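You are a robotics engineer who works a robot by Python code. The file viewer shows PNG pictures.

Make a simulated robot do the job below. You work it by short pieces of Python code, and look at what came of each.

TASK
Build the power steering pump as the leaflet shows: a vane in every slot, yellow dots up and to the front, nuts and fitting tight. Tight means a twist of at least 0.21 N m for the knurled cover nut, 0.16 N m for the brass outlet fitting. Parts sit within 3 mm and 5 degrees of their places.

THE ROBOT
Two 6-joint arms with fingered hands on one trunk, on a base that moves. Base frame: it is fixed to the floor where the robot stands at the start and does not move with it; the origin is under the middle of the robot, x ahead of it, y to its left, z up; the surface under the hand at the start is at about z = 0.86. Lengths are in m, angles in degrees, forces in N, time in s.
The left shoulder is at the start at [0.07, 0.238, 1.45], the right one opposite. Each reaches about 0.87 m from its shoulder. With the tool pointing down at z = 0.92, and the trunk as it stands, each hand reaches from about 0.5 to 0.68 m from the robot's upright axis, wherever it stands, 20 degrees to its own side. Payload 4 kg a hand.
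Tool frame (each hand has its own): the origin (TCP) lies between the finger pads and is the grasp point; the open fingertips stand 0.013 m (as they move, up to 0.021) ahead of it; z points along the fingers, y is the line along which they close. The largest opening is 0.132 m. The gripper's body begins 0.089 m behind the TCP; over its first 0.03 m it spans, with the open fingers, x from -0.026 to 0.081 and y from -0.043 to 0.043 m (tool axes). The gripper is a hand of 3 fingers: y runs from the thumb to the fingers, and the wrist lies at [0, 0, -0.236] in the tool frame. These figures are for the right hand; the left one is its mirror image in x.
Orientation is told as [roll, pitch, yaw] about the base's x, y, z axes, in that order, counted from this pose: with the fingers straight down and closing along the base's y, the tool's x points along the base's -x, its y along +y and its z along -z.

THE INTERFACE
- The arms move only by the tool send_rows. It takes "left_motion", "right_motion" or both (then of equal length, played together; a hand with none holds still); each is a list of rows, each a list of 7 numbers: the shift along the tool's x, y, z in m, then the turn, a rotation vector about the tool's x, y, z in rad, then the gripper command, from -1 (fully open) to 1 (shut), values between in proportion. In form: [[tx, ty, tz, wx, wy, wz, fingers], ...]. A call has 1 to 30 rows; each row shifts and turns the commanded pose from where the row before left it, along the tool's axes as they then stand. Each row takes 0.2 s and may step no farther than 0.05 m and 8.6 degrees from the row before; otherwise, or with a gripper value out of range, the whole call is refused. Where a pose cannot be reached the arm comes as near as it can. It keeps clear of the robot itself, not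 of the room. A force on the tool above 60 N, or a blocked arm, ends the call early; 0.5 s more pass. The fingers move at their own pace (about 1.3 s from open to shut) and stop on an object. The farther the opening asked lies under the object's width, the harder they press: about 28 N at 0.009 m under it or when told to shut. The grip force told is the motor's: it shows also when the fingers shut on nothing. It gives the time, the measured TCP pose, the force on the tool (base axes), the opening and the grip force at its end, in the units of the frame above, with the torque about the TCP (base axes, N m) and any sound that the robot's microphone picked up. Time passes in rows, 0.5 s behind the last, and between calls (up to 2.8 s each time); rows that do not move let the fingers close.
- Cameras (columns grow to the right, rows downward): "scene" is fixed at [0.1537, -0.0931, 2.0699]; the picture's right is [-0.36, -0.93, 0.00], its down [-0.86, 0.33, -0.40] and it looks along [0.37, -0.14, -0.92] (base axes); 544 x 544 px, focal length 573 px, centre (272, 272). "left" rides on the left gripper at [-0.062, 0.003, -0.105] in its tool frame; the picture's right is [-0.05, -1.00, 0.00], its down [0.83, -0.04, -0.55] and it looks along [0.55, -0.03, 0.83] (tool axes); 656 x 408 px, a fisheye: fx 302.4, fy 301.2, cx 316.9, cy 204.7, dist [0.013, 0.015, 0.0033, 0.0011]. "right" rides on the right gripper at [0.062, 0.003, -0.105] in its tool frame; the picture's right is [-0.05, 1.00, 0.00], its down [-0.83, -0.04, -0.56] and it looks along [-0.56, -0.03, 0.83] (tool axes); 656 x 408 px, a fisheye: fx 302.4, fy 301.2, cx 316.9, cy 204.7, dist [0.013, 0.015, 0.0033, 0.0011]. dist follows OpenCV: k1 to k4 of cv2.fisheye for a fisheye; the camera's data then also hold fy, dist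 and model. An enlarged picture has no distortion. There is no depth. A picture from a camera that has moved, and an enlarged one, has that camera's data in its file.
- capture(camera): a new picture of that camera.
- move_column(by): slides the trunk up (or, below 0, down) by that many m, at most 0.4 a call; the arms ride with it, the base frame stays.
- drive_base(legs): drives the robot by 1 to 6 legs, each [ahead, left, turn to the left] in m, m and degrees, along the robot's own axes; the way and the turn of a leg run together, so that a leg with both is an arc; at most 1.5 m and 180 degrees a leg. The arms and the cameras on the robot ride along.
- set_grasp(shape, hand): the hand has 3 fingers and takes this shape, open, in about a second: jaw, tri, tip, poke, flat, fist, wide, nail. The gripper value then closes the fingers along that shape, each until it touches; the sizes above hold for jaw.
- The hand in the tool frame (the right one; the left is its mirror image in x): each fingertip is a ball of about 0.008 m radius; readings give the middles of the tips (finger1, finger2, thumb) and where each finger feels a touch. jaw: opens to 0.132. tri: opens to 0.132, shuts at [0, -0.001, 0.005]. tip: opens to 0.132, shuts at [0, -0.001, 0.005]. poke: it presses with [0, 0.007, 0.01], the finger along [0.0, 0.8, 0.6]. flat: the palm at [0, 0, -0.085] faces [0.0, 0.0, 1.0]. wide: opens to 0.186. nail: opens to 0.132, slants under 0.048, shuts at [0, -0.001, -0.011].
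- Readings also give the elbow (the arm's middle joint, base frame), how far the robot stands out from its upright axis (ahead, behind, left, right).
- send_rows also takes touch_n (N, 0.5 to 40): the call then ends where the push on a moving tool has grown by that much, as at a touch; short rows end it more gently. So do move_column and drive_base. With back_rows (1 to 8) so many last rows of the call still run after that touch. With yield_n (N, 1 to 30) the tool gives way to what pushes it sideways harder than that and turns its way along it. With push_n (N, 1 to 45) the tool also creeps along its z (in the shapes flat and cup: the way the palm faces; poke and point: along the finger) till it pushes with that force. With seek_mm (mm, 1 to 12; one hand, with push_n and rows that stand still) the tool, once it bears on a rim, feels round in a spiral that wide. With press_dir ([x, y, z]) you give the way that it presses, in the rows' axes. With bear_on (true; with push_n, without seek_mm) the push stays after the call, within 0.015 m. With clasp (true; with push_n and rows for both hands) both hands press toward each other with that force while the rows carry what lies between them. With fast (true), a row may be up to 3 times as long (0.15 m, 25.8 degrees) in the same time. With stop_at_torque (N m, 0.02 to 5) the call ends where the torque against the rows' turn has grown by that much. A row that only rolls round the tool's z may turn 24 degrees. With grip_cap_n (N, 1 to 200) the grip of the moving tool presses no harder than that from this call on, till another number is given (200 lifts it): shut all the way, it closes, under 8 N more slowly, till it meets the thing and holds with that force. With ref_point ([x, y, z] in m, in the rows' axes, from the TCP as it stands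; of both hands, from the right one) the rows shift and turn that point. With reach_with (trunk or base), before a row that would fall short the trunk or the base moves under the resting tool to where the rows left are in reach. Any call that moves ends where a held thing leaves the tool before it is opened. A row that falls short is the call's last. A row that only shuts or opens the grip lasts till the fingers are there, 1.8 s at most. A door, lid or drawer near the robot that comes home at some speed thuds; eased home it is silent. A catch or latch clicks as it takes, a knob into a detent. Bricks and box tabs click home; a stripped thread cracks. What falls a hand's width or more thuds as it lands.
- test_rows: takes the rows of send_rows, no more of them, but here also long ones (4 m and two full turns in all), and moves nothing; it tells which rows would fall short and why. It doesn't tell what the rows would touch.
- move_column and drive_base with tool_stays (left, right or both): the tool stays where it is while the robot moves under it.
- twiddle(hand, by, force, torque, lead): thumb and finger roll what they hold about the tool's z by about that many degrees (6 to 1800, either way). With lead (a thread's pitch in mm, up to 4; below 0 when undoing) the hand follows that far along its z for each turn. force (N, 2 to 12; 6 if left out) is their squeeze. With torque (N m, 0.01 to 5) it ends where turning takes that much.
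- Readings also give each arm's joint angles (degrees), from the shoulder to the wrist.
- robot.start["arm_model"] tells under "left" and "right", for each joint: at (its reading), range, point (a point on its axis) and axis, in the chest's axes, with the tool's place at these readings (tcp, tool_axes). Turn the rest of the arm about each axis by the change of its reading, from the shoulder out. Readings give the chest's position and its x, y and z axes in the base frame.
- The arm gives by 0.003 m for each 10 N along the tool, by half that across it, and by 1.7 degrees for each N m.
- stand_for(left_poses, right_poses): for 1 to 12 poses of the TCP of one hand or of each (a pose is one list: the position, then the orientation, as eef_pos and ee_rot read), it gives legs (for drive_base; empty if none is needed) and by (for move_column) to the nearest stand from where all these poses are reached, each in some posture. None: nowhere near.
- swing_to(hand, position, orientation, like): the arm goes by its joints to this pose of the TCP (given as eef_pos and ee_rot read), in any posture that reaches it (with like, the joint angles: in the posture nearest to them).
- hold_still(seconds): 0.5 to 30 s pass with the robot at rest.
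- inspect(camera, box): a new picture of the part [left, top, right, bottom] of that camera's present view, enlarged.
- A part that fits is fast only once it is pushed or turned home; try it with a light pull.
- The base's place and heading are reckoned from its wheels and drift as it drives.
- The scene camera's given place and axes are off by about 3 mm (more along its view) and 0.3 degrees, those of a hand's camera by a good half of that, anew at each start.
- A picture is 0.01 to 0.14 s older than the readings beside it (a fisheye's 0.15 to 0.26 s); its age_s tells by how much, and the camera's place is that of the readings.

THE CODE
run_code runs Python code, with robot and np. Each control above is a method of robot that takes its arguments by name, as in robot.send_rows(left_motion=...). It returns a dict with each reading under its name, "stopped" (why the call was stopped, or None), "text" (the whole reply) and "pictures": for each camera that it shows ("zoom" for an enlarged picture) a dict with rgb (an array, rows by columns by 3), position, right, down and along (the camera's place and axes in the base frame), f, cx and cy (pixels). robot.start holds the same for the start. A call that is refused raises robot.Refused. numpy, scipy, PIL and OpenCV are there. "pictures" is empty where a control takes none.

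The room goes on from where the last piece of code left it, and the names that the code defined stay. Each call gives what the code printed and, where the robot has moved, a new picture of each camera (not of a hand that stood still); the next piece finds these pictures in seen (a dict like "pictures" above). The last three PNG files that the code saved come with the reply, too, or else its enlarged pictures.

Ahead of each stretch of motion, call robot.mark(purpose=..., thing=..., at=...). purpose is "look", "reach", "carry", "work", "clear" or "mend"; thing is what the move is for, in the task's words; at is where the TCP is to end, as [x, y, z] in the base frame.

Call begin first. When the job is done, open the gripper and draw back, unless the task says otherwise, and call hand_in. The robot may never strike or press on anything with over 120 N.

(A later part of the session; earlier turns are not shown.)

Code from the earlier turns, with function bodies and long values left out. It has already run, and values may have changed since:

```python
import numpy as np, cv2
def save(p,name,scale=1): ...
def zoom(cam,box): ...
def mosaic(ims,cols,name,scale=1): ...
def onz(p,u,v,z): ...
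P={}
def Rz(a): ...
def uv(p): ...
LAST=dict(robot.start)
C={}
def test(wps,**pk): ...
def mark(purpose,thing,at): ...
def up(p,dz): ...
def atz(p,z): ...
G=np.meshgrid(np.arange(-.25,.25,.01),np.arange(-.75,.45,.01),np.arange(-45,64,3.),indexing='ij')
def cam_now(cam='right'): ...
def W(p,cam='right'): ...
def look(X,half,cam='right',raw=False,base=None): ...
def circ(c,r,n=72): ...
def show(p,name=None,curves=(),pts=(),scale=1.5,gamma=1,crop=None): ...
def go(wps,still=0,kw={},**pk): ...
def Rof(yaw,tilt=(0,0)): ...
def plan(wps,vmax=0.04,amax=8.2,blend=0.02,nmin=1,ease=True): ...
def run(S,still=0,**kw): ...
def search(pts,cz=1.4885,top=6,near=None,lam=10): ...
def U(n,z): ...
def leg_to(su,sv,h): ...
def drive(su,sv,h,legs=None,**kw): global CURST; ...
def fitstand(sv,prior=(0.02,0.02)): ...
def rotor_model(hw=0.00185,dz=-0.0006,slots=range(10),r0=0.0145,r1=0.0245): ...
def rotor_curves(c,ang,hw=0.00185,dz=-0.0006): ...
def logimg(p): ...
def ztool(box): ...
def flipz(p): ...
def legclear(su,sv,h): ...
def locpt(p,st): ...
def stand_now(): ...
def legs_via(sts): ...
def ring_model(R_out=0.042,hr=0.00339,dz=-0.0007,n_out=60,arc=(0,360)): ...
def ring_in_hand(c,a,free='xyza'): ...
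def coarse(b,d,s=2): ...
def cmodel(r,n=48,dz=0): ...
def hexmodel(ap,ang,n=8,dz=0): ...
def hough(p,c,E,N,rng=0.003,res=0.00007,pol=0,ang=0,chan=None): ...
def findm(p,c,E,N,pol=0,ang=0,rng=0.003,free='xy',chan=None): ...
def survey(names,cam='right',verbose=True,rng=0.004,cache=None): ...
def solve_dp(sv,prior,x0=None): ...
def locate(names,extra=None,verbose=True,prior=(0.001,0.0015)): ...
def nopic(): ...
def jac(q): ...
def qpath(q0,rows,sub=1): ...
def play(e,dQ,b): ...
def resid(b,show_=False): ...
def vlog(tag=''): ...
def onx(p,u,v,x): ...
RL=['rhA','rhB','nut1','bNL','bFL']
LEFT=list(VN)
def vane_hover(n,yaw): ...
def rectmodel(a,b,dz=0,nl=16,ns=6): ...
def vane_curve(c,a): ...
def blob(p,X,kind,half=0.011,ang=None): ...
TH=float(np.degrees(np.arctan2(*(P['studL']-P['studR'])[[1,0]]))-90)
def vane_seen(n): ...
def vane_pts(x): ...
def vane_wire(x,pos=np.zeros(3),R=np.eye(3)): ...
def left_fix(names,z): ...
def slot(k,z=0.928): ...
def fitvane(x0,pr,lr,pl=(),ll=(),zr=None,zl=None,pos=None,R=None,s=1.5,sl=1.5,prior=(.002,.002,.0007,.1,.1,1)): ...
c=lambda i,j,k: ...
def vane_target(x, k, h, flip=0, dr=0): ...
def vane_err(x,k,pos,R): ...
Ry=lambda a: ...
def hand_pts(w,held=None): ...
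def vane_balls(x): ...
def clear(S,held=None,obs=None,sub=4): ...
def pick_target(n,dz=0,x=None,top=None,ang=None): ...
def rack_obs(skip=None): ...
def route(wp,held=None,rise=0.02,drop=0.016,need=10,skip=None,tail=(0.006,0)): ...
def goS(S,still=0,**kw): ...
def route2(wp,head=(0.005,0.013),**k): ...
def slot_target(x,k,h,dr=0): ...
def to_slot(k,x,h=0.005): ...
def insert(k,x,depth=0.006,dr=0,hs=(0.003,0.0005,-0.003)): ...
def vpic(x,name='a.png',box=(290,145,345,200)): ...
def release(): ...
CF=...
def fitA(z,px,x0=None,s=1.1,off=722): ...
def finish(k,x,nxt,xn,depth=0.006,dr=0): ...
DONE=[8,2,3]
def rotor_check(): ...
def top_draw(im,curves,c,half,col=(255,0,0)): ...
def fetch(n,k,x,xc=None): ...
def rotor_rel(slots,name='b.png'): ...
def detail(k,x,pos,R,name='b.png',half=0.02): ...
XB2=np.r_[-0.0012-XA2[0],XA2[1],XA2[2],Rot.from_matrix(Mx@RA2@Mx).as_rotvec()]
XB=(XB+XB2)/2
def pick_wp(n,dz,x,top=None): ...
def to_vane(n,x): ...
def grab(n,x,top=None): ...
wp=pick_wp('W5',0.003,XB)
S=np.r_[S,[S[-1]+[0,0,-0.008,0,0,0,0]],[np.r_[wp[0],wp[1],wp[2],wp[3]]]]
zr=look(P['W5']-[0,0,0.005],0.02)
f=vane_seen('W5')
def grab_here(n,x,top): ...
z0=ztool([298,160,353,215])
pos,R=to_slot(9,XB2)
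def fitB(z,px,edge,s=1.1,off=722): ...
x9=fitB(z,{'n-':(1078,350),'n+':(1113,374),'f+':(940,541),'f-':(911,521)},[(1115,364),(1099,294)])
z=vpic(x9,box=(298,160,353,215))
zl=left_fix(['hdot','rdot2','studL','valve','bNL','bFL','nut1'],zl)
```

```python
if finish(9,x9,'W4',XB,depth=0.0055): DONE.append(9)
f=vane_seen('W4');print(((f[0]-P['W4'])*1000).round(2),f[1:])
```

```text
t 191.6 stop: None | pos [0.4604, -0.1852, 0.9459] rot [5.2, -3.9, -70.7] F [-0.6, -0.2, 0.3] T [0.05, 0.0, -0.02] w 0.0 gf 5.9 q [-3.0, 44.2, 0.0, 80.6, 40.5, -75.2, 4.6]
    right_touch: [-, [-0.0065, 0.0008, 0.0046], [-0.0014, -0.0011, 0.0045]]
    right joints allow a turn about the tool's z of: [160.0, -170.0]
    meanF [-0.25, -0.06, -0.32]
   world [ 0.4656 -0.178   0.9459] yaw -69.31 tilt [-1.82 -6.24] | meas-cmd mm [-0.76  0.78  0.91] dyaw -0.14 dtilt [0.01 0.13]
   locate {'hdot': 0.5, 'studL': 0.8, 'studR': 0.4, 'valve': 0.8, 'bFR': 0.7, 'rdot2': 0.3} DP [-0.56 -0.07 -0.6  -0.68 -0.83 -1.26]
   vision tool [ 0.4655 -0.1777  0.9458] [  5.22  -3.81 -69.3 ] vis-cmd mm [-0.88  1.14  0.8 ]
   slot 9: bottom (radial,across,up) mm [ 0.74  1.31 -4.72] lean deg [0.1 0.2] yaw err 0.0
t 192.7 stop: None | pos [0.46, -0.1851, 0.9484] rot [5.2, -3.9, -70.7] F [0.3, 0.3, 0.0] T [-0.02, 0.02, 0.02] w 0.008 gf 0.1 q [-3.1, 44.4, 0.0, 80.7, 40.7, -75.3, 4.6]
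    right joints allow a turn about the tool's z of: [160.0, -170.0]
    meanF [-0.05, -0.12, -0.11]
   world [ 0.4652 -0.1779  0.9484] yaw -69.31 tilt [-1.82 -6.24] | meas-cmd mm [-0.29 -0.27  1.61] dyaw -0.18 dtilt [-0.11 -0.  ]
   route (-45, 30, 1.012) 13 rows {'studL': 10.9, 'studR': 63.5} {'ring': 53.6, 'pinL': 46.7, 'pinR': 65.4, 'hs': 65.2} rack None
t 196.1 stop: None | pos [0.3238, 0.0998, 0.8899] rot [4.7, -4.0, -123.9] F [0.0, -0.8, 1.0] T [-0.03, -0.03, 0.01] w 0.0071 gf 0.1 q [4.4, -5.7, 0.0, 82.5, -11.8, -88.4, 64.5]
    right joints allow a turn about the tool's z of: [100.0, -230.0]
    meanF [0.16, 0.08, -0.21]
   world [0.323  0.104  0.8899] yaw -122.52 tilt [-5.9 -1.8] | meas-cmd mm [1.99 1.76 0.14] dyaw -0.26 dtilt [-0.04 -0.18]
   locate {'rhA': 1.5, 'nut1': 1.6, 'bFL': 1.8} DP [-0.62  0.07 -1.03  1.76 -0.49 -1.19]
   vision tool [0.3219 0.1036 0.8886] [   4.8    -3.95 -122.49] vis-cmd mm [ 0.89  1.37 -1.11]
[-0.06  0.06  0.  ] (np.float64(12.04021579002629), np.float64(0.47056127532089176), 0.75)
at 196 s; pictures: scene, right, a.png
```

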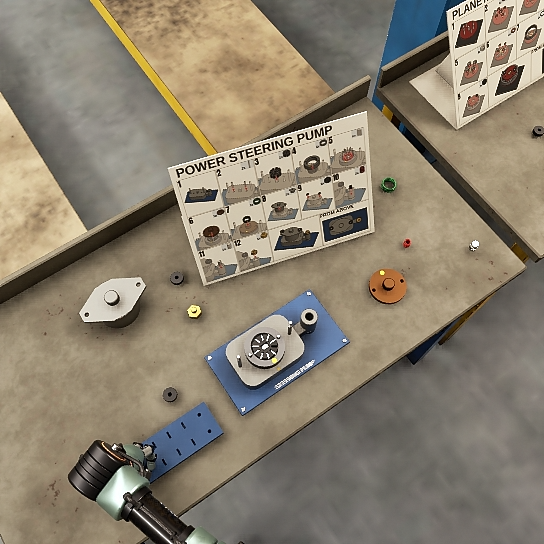

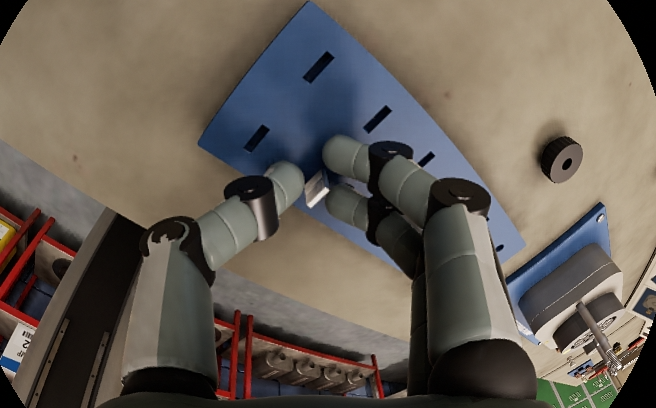

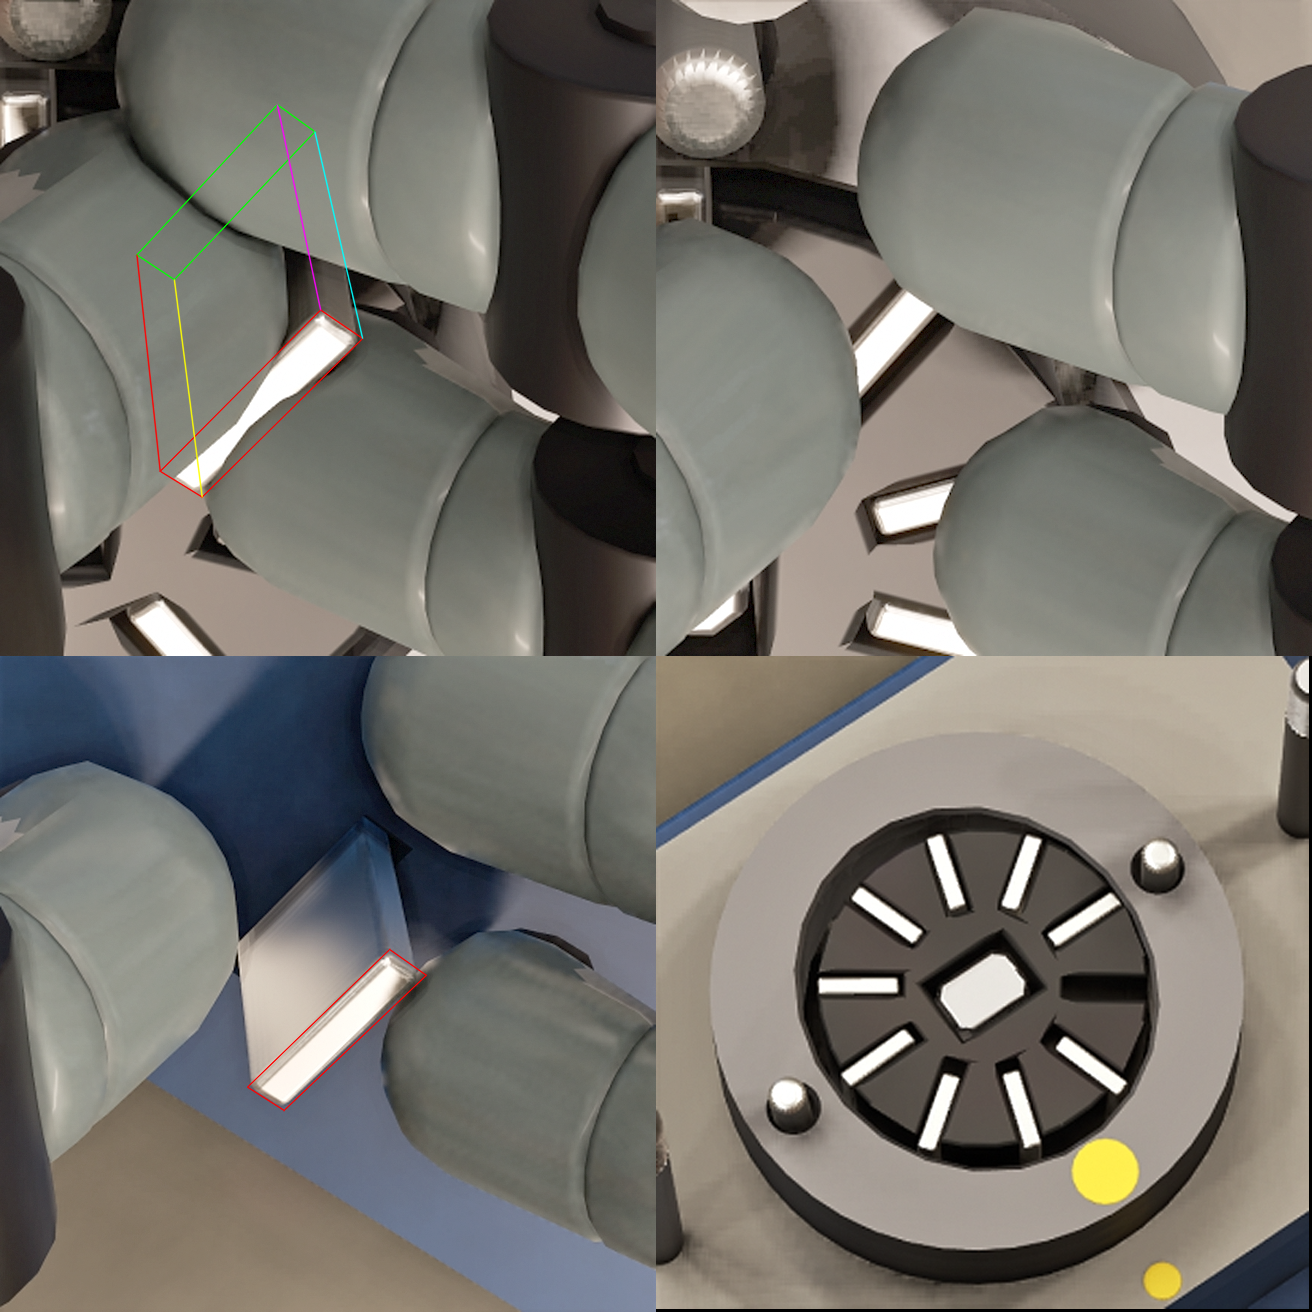

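```python
XBp=XB.copy();XBp[1]-=0.0005
r=grab('W4',XBp)
pos,R=to_slot(4,x9);print(LAST['right_fingertips']);z=vpic(x9,box=(298,160,353,215));vane_err(x9,4,pos,R)
f=rotor_rel([0,1,2,7,8,9])
```

```text
t 197.3 stop: None | pos [0.3238, 0.0975, 0.8869] rot [4.7, -4.0, -123.9] F [0.7, 0.2, 0.1] T [0.02, 0.01, 0.01] w 0.0 gf 5.9 q [4.2, -5.6, 0.0, 82.3, -11.7, -88.1, 64.5]
    right_touch: [-, [-0.0077, 0.0022, 0.0038], [-0.002, -0.0002, 0.0044]]
    right joints allow a turn about the tool's z of: [100.0, -230.0]
    meanF [-0.3, 0.62, 1.5]
   world [0.3231 0.1017 0.8869] yaw -122.52 tilt [-5.9 -1.8] | meas-cmd mm [ 1.62 -0.28  0.1 ] dyaw -0.26 dtilt [-0.04 -0.18]
   tips [[0.0119, 0.0035, 0.0032], [-0.0123, 0.0074, 0.0052], [-0.0012, -0.005, 0.0031]]
   route (-60, 62, 0.97) 12 rows {'studL': 10.3, 'studR': 27.3} {'ring': 21.2, 'pinL': 33.9, 'pinR': 58.4, 'hs': 39.6} rack None
t 200.6 stop: None | pos [0.4435, -0.2257, 0.9564] rot [5.3, -3.8, -70.7] F [0.9, 0.1, 0.2] T [0.02, -0.02, 0.02] w 0.0 gf 5.8 q [-11.7, 52.9, 0.0, 83.8, 49.5, -69.5, 6.6]
    right_touch: [-, [-0.0067, 0.0022, 0.0032], [-0.0024, 0.0002, 0.0039]]
    right joints allow a turn about the tool's z of: [160.0, -170.0]
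    meanF [0.26, 0.15, 0.18]
   world [ 0.4496 -0.2189  0.9564] yaw -69.31 tilt [-1.69 -6.29] | meas-cmd mm [-1.05 -2.54  0.91] dyaw -0.14 dtilt [0.14 0.07]
   locate {'hdot': 0.4, 'studR': 1.0, 'valve': 0.3, 'rdot2': 1.1} DP [ 0.67  0.72 -0.05 -0.41  0.32 -1.27]
   vision tool [ 0.4506 -0.218   0.9555] [  5.34  -3.69 -69.29] vis-cmd mm [-0.09 -1.65  0.03]
[[0.0119, 0.0035, 0.0032], [-0.0123, 0.0074, 0.0052], [-0.0012, -0.005, 0.0031]]
   slot 4: bottom (radial,across,up) mm [1.47 0.5  5.  ] lean deg [-0.2 -0.2] yaw err 0.1
   rotor [ 0.85 -0.37  0.  ] 1.74 [0.0001 0.3083]
at 201 s; pictures: scene, right, a.png, b.png
```

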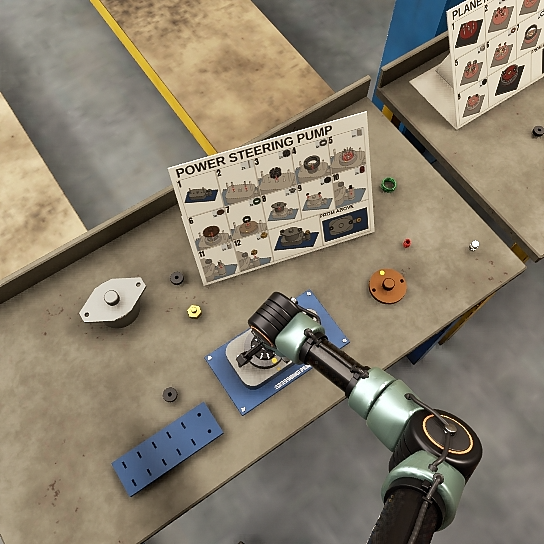

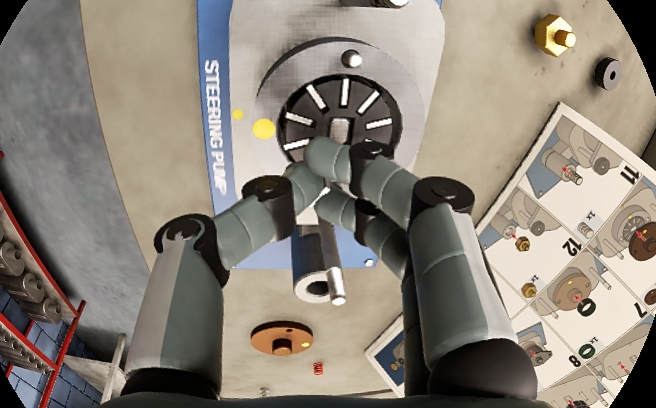

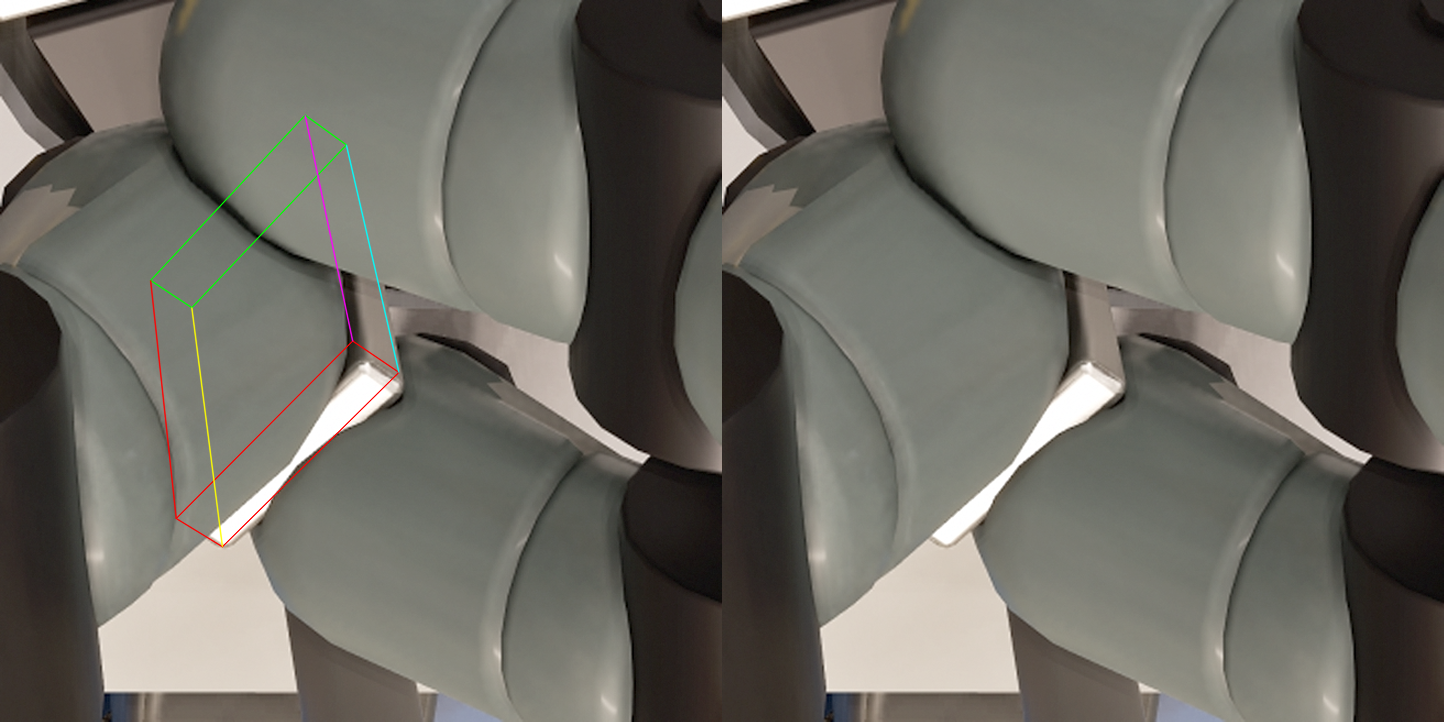

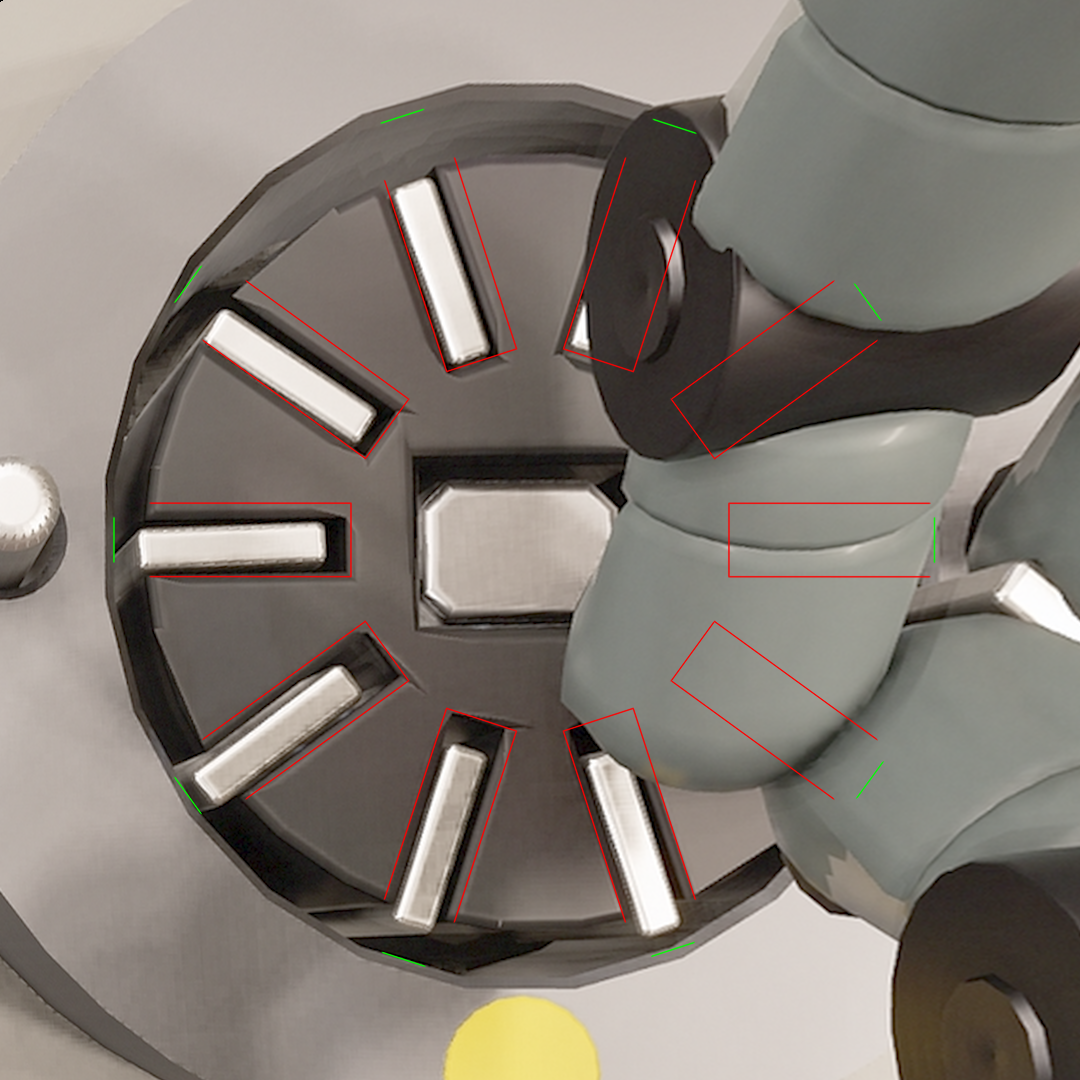

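```python
x4=fitB(z,{'n-':(1088,365),'n+':(1122,388),'f+':(948,547)},[(1123,378),(1105,288)])
vane_err(x4,4,pos,R)
if finish(4,x4,None,None,depth=0.006,dr=-0.0003): DONE.append(4)
```

```text
top [-6.79  0.92  1.51] bot [-5.06 -0.84 22.87] yaw 45.6 axis [ 4.6 -4.7] dpos [0. 0. 0.] res [-1.4 -1.6  0.3  0.7 -1.1  1.6 -1.4 -0.8]
   slot 4: bottom (radial,across,up) mm [1.38 1.07 5.05] lean deg [-1.1 -0.2] yaw err -1.9
t 202.2 stop: None | pos [0.4426, -0.2225, 0.9459] rot [4.8, -4.9, -68.9] F [-0.8, 0.8, 0.4] T [0.02, 0.0, -0.01] w 0.0 gf 5.9 q [-10.1, 50.2, 0.0, 82.6, 45.9, -70.6, 4.2]
    right_touch: [-, [-0.0068, 0.0016, 0.0035], [-0.002, -0.0006, 0.0038]]
    right joints allow a turn about the tool's z of: [160.0, -170.0]
    meanF [0.21, 0.15, -0.36]
   world [ 0.4486 -0.2157  0.9459] yaw -67.48 tilt [-2.7 -6.3] | meas-cmd mm [-1.5   0.03  1.52] dyaw -0.29 dtilt [-0.28 -0.16]
   locate {'hdot': 0.6, 'studL': 0.3, 'studR': 0.5, 'valve': 0.4, 'bFR': 1.1, 'rdot2': 1.3} DP [ 0.21  0.46  0.11  0.21  2.68 -2.22]
   vision tool [ 0.45   -0.2149  0.9446] [  4.71  -4.94 -67.54] vis-cmd mm [-0.17  0.79  0.27]
   slot 4: bottom (radial,across,up) mm [-0.85 -0.39 -5.69] lean deg [0.3 0.2] yaw err -0.2
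t 203.3 stop: None | pos [0.4431, -0.2225, 0.9464] rot [4.7, -4.9, -68.9] F [0.0, 0.2, -0.4] T [0.01, 0.0, 0.03] w 0.0074 gf 0.1 q [-10.0, 50.2, 0.0, 82.5, 45.9, -70.7, 4.2]
    right joints allow a turn about the tool's z of: [160.0, -170.0]
    meanF [0.02, 0.34, 0.01]
   world [ 0.4491 -0.2157  0.9464] yaw -67.48 tilt [-2.74 -6.21] | meas-cmd mm [-0.83 -0.76  0.75] dyaw -0.14 dtilt [0.02 0.03]
at 203 s; pictures: scene, right, a.png
```

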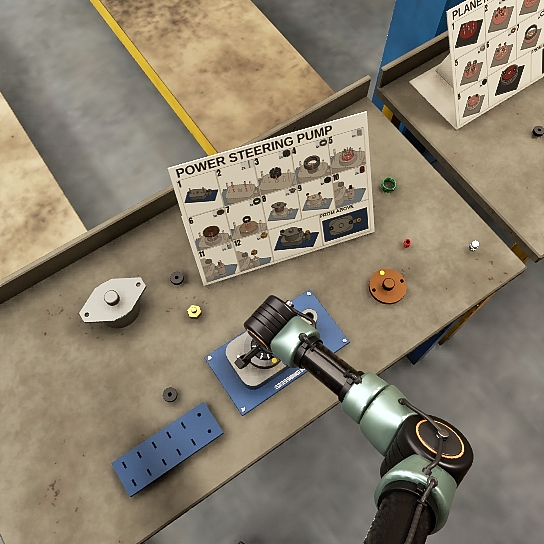

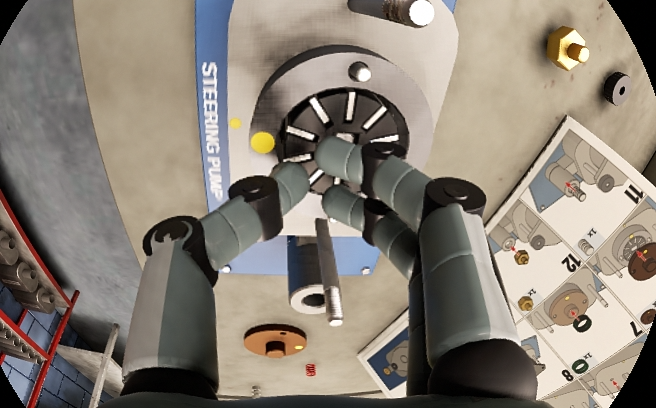

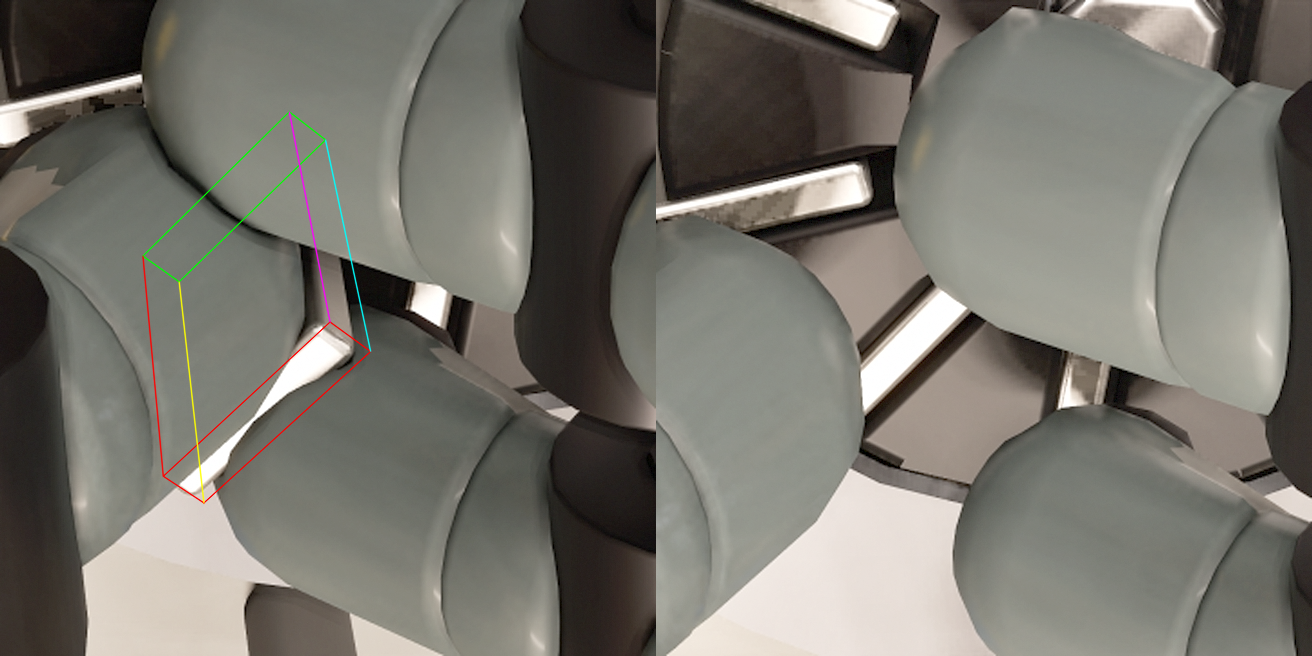

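```python
a=zoom('scene',[180,195,280,295]);b=zoom('scene',[270,165,380,275])
save(a,'a.png',2);save(b,'b.png',2)
print(stand_now())
```

```text
(np.float64(-0.14429767517866318), np.float64(0.10751738080621417), np.float64(17.657361622543387))
at 203 s; pictures: a.png, b.png
```

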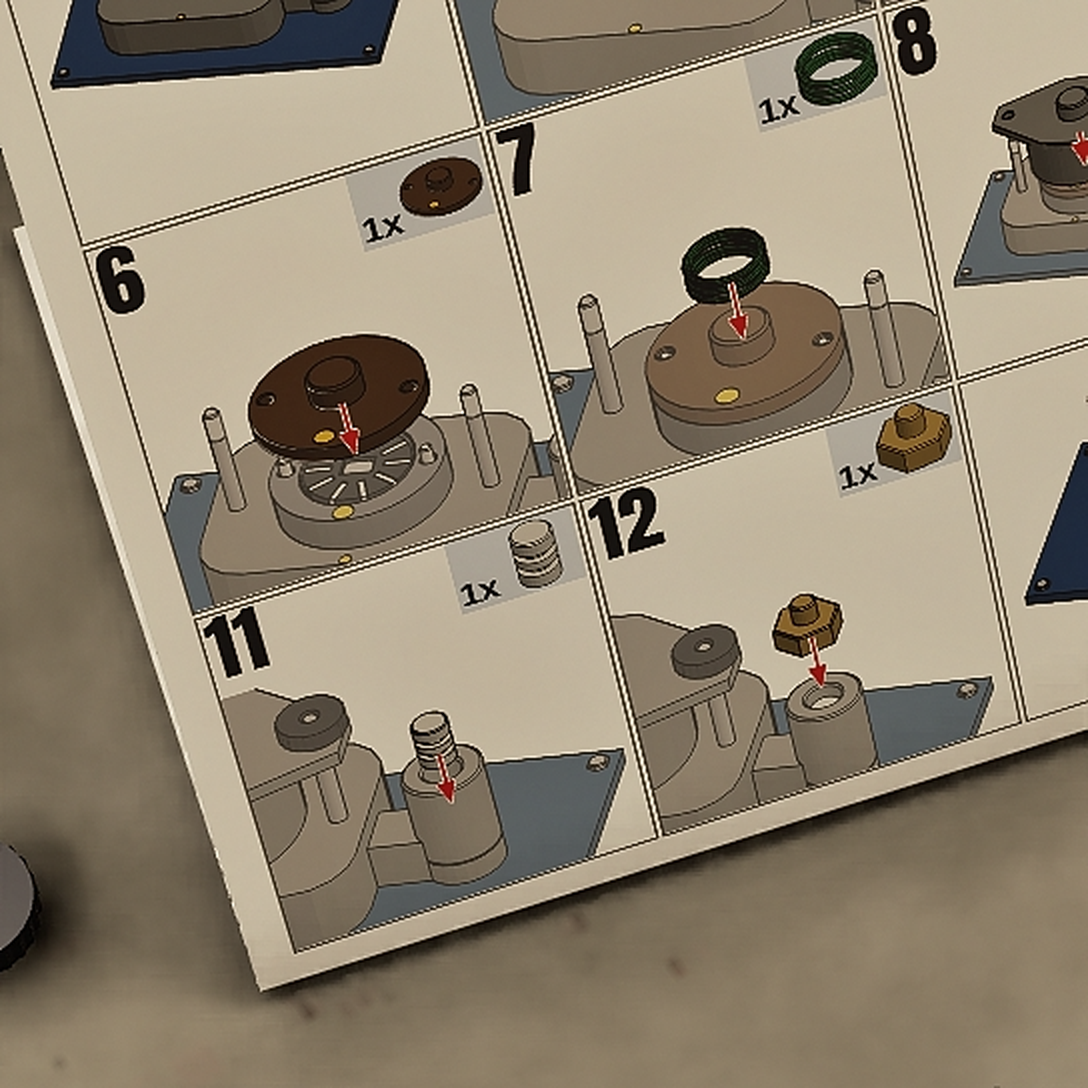

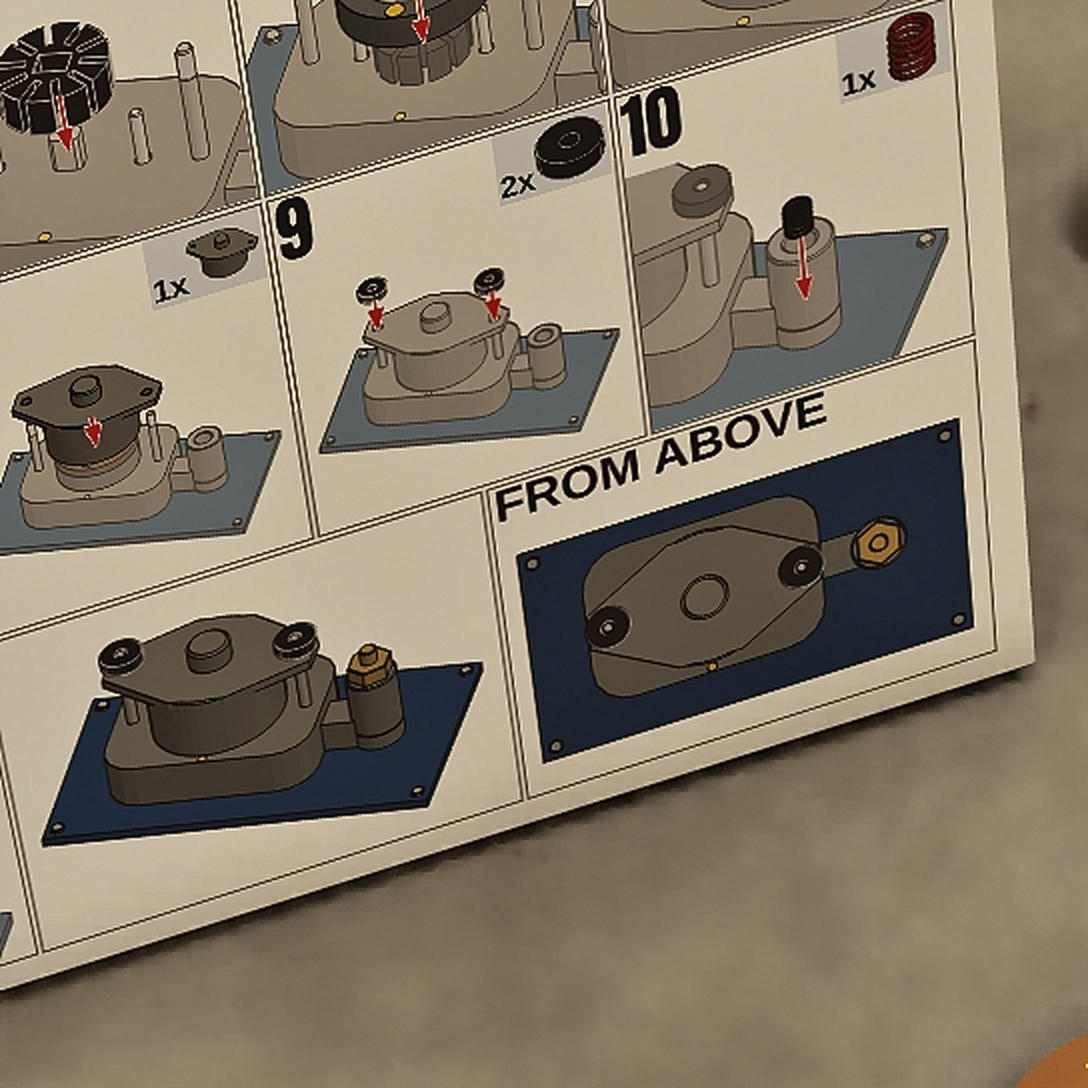

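```python
sp=W(cam_now('scene'),'scene')
LF=dict(bl=onz(sp,203.5,284.5,0.86),br=onz(sp,374.5,232.5,0.86),tl=onz(sp,168.5,166.5,1.116),tr=onz(sp,366.5,111.5,1.116))
print({k:np.r_[uv(v)[:2],v[2]].round(3) for k,v in LF.items()})
hU=U('shaft',0.97)
pts=[U('pboss',0.883),U('pboss',0.97),U('green',0.876),U('green',0.95),U('shaft',0.95),hU,hU+[-0.06,-0.02,0],hU+[0.04,-0.02,0]]
search(pts)
print([ (k,np.r_[uv(P[k])[:2]].round(3)) for k in('shaft','valve','pboss','green','red','spool','cboss','nut1','nut2','fit')])
print(G[0].min(),G[0].max(),G[1].min(),G[1].max(),G[2].min(),G[2].max())
```

```text
{'bl': array([ 0.617, -0.28 ,  0.86 ]), 'br': array([ 0.502, -0.684,  0.86 ]), 'tl': array([ 0.765, -0.322,  1.116]), 'tr': array([ 0.652, -0.727,  1.116])}
[0.11, -0.16, 0.0] margins [16.2, -11.5, -21.8, -2.6, -18.1, -20.8, -20.5, -11.3]
[0.05, -0.21, 9.0] margins [15.8, -14.3, -19.1, 0.3, -13.5, -15.4, -18.6, -6.3]
[-0.01, -0.28, 18.0] margins [18.0, -8.6, -15.2, 4.4, -9.3, -10.6, -15.8, -2.3]
[-0.06, -0.36, 27.0] margins [20.6, -2.3, -10.5, 9.4, -4.5, -5.3, -11.2, 1.9]
[-0.09, -0.43, 36.0] margins [20.4, -3.5, -4.7, 4.5, 1.1, 0.7, -5.1, 7.3]
[-0.12, -0.52, 45.0] margins [22.7, 2.2, 0.1, 0.8, 6.5, 6.4, 0.7, 12.9]
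[-0.15, -0.66, 54.0] margins [30.8, 19.0, 2.7, 2.7, 5.6, 10.3, 7.1, 6.3]
[-0.17, -0.71, 63.0] margins [23.9, 8.4, -0.9, -2.7, -1.4, 3.3, 17.5, -0.8]
[('shaft', array([ 0.402, -0.303])), ('valve', array([ 0.402, -0.416])), ('pboss', array([ 0.378, -0.622])), ('green', array([ 0.582, -0.789])), ('red', array([ 0.435, -0.726])), ('spool', array([ 0.341, -0.847])), ('cboss', array([ 0.676, -0.094])), ('nut1', array([ 0.442, -0.091])), ('nut2', array([ 0.661, -0.237])), ('fit', array([ 0.568, -0.227]))]
-0.25 0.24000000000000044 -0.75 0.44000000000000106 -45.0 63.0
at 203 s; pictures: none, as the robot has not moved
```

```python
S1=(-0.15,-0.66,54)
def loc2world(pl,st=None):
    st=st or stand_now();q=Rz(st[2])@np.array([pl[0],pl[1],0])+[st[0],st[1],0];return np.r_[(Rz(TH)@q)[:2],pl[2]]
pl=locpt(U('pboss',1.01),S1);print(pl)
tgt=loc2world(pl);print(tgt,uv(tgt))
wps=[(up(C['p'],0.05),C['yaw']+5,0.012,None),(atz(tgt,1.01),C['yaw']+50,0.05,(0,0))]
S=plan(wps,blend=0.03);print(S.round(3),clear(S));test(wps,blend=0.03)
print(legs_via([S1]))
```

```text
[ 0.3409 -0.4045  1.01  ]
[ 0.3352 -0.1004  1.01  ] [ 0.3033 -0.1746  1.01  ]
[[  0.45   -0.215   0.968 -65.122   0.01   -2.756  -6.237]
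 [  0.44   -0.205   0.995 -58.581   0.015  -2.511  -5.683]
 [  0.421  -0.186   0.999 -51.079   0.022  -2.066  -4.676]
 [  0.402  -0.167   1.002 -43.582   0.028  -1.607  -3.637]
 [  0.383  -0.148   1.004 -36.085   0.034  -1.148  -2.598]
 [  0.364  -0.129   1.006 -28.587   0.041  -0.689  -1.559]
 [  0.345  -0.11    1.009 -21.09    0.047  -0.23   -0.52 ]
 [  0.335  -0.1     1.01  -17.342   0.05    0.      0.   ]] {'studL': 21.6, 'studR': 29.5, 'pinL': 18.7, 'pinR': 4.7, 'valve': 65.5}
every row is in reach
right fingertips at the last pose, as now bent (base frame): [[0.324, -0.091, 1.006], [0.347, -0.098, 1.006], [0.328, -0.117, 1.007]]
[[-0.4616, -0.6294, 36.34]]
at 203 s; pictures: scene
```

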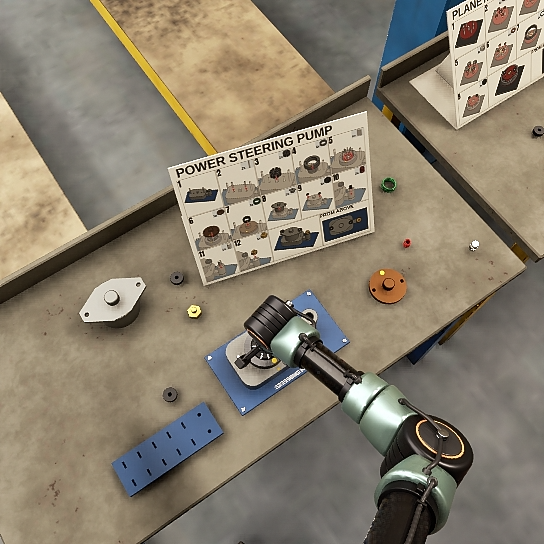

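```python
wps=[(up(C['p'],0.05),C['yaw']+5,0.012,None),(atz(tgt,1.01),C['yaw']+55,0.042,(0,0))]
mark('reach','copper plate',tgt);go(wps,blend=0.03)
im=show(look(P['rot'],0.05,'scene'),scale=1.5);iml=show(look(P['rot'],0.04,'left'),scale=1.25,gamma=.7);mosaic([im,iml],2,'a.png')
mark('reach','copper plate',atz(P['pboss'],1.01))
drive(0,0,0,legs=legs_via([S1]))
b=cam_now();pw=W(b);show(pw,'b.png',pts=[P[k] for k in('pdot','ph1','ph2','pboss','valve','bNR','bFR','red','spool','green','studR','studL','hdot')],scale=2)
```

```text
t 205.6 stop: None | pos [0.3319, -0.1041, 1.0097] rot [0.1, -0.1, -13.6] F [0.2, 0.4, 0.8] T [-0.04, -0.07, 0.0] w 0.0421 gf 0.0 q [-18.8, 49.6, 0.0, 114.2, 46.1, -87.3, -28.5]
    right joints allow a turn about the tool's z of: [200.0, -140.0]
   world [ 0.3354 -0.0997  1.0097] yaw -12.38 tilt [ 0.08 -0.12] | meas-cmd mm [ 0.23  0.67 -0.3 ] dyaw -0.04 dtilt [ 0.08 -0.12]
leg [[-0.4616, -0.6294, 36.34]]
t 209.9 stop: None | pos [0.4977, -0.5363, 1.0109] rot [0.1, 0.0, 21.4] F [0.1, -0.2, 0.1] T [0.0, -0.03, -0.03] w 0.0421 gf 0.1 q [-18.7, 49.7, 0.0, 114.2, 46.2, -87.4, -28.4]
[-0.0107, -0.6717, 64.6]
t 210.4 stop: None | pos [0.4983, -0.5381, 1.0101] rot [0.1, 0.1, 21.3] F [0.0, 0.5, 0.0] T [0.02, 0.0, -0.03] w 0.0421 gf 0.1 q [-18.8, 49.7, 0.0, 114.2, 46.2, -87.3, -28.4]
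   tips [[0.0118, 0.0286, 0.0051], [-0.012, 0.0291, 0.0054], [0.0004, -0.0304, 0.0037]]
   world [ 0.511  -0.5301  1.0101] yaw 22.52 tilt [0.06 0.13] | meas-cmd mm [ 175.8  -429.7     0.09] dyaw 34.86 dtilt [0.06 0.13]
at 210 s; pictures: scene, right, left, a.png, b.png
```

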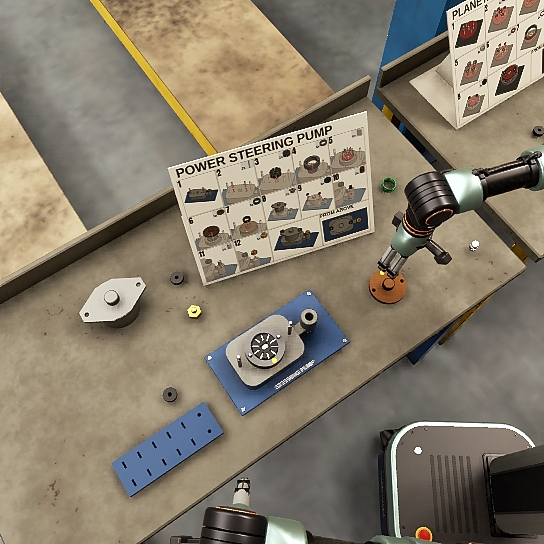

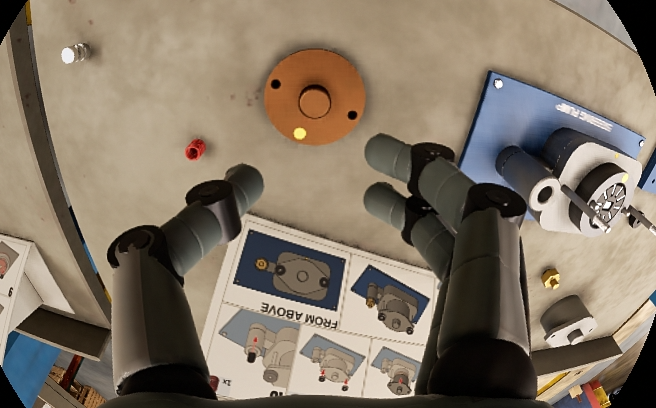

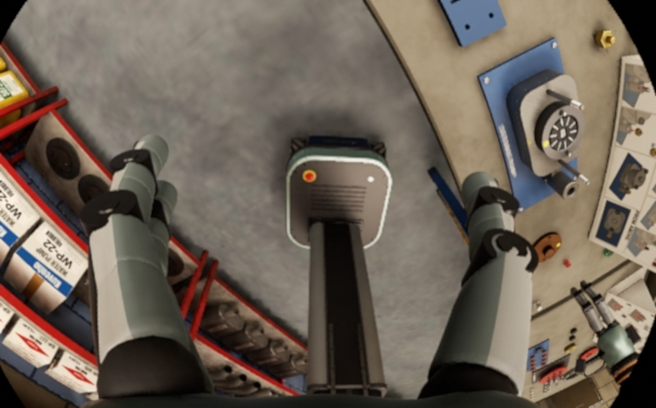

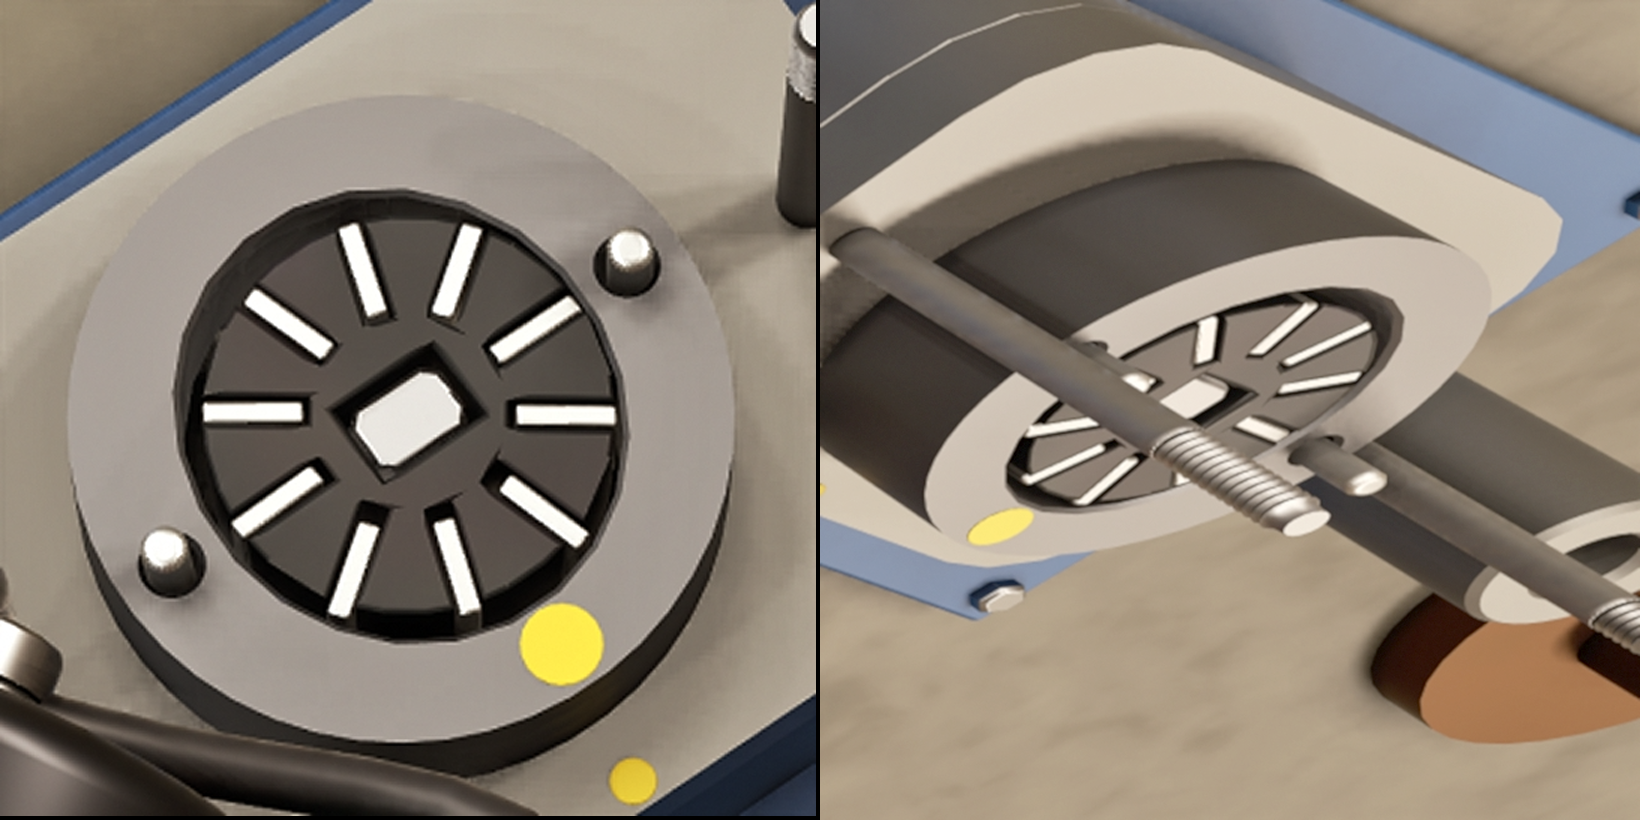

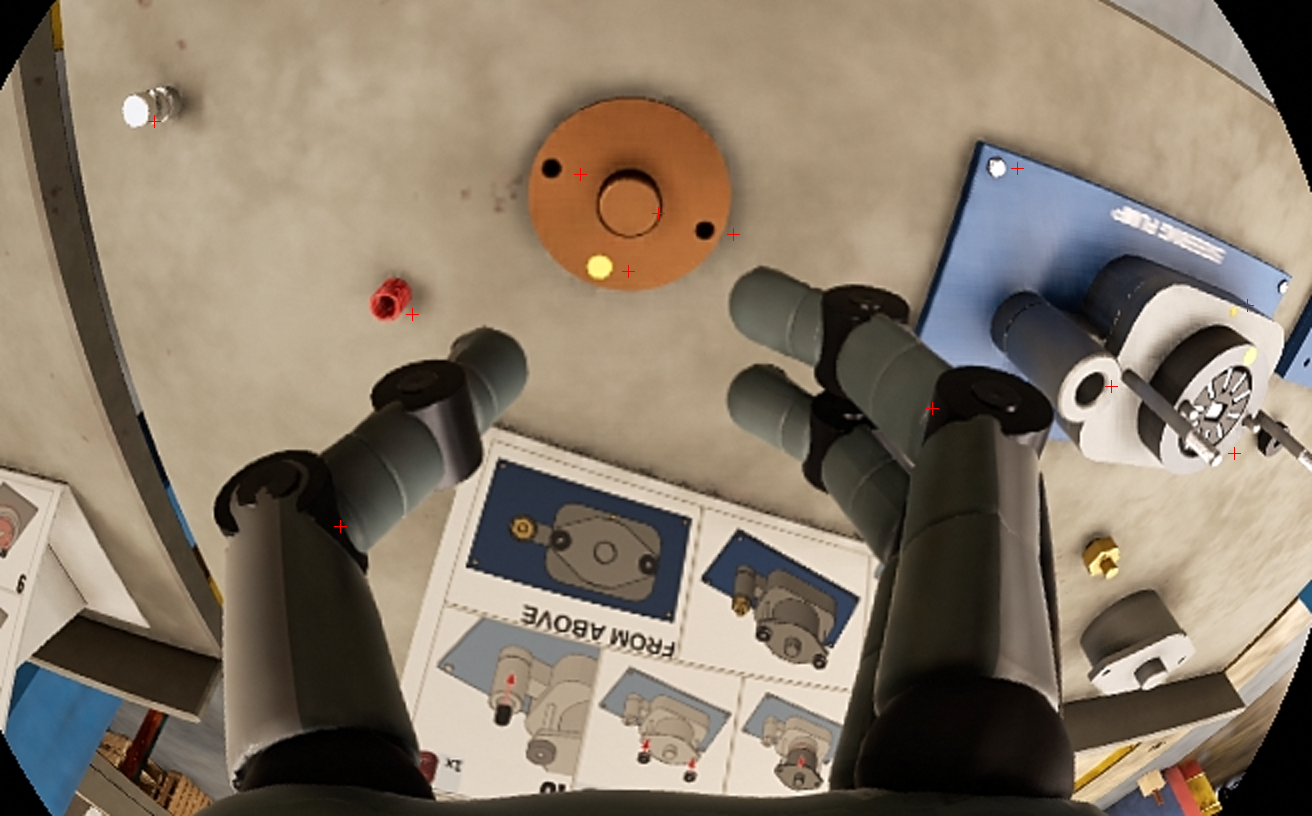

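```python
coarse(b,{'pdot':(599,267),'ph1':(704,230),'ph2':(551,168),'bNR':(996,167),'valve':(1090,388),'spool':(135,111),'studR':(1215,459)})
sv=survey(['pdot','bNR','valve','studR','hdot','rdot2','bNL','studL'],rng=0.003);fitstand(sv)
print(stand_now())
zp=look(P['pboss'],0.055)
cs=[circ(atz(P['pboss'],0.8682),0.042),circ(P['pboss'],0.012),circ(P['ph1'],0.0035),circ(P['ph2'],0.0035)]
show(zp,'a.png',curves=cs,scale=1.5)
mosaic([show(look(P['red'],0.02),curves=[circ(P['red'],0.007)],scale=1,gamma=.8),show(look(P['spool'],0.02),curves=[circ(P['spool'],0.007)],scale=1,gamma=.8),show(look(P['pboss'],0.05,'left'),scale=1,gamma=.8)],3,'b.png')
```

```text
stand ['pdot', 'ph1', 'ph2', 'bNR', 'valve', 'spool', 'studR'] [-2.83 18.01 -0.    0.02  0.01 40.89] DP [ 0.01  0.11 -0.16  0.27  0.37  0.18] res [0.1 1.3 0.2 0.4 0.4 0.1 1.1 0.1 0.6 0.7 0.1 1.  0.1 0. ]
   pdot off [0.29 0.57] dims [10.42 10.42] ang 2.0 
   bNR off [-0.11  1.27] dims [0.46 0.75] ang 0.0 
   valve off [0.31 1.87] dims [0.62 0.72] ang 0.0 
   studR off [0.43 2.55] dims [0.56 0.92] ang 0.0 
   hdot off [0.14 1.61] dims [5.99 6.08] ang 79.7 
   rdot2 off [0.23 3.14] dims [10.44 10.54] ang 86.0 
   bNL off [0.06 2.46] dims [0.31 0.65] ang 0.0 
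stand ['pdot', 'bNR', 'valve', 'studR', 'hdot', 'rdot2', 'bNL'] [-3.2  17.44 -0.    0.02  0.01 42.23] DP [-0.   -0.35  0.52  0.37 -0.02 -0.02] res [0.4 0.3 0.1 0.5 0.5 0.1 0.  0.2 1.8 0.8 1.6 1.2 0.2 0.1]
(np.float64(-0.1481645715951823), np.float64(-0.6567974238487406), np.float64(53.76172873556969))
at 210 s; pictures: a.png, b.png
```

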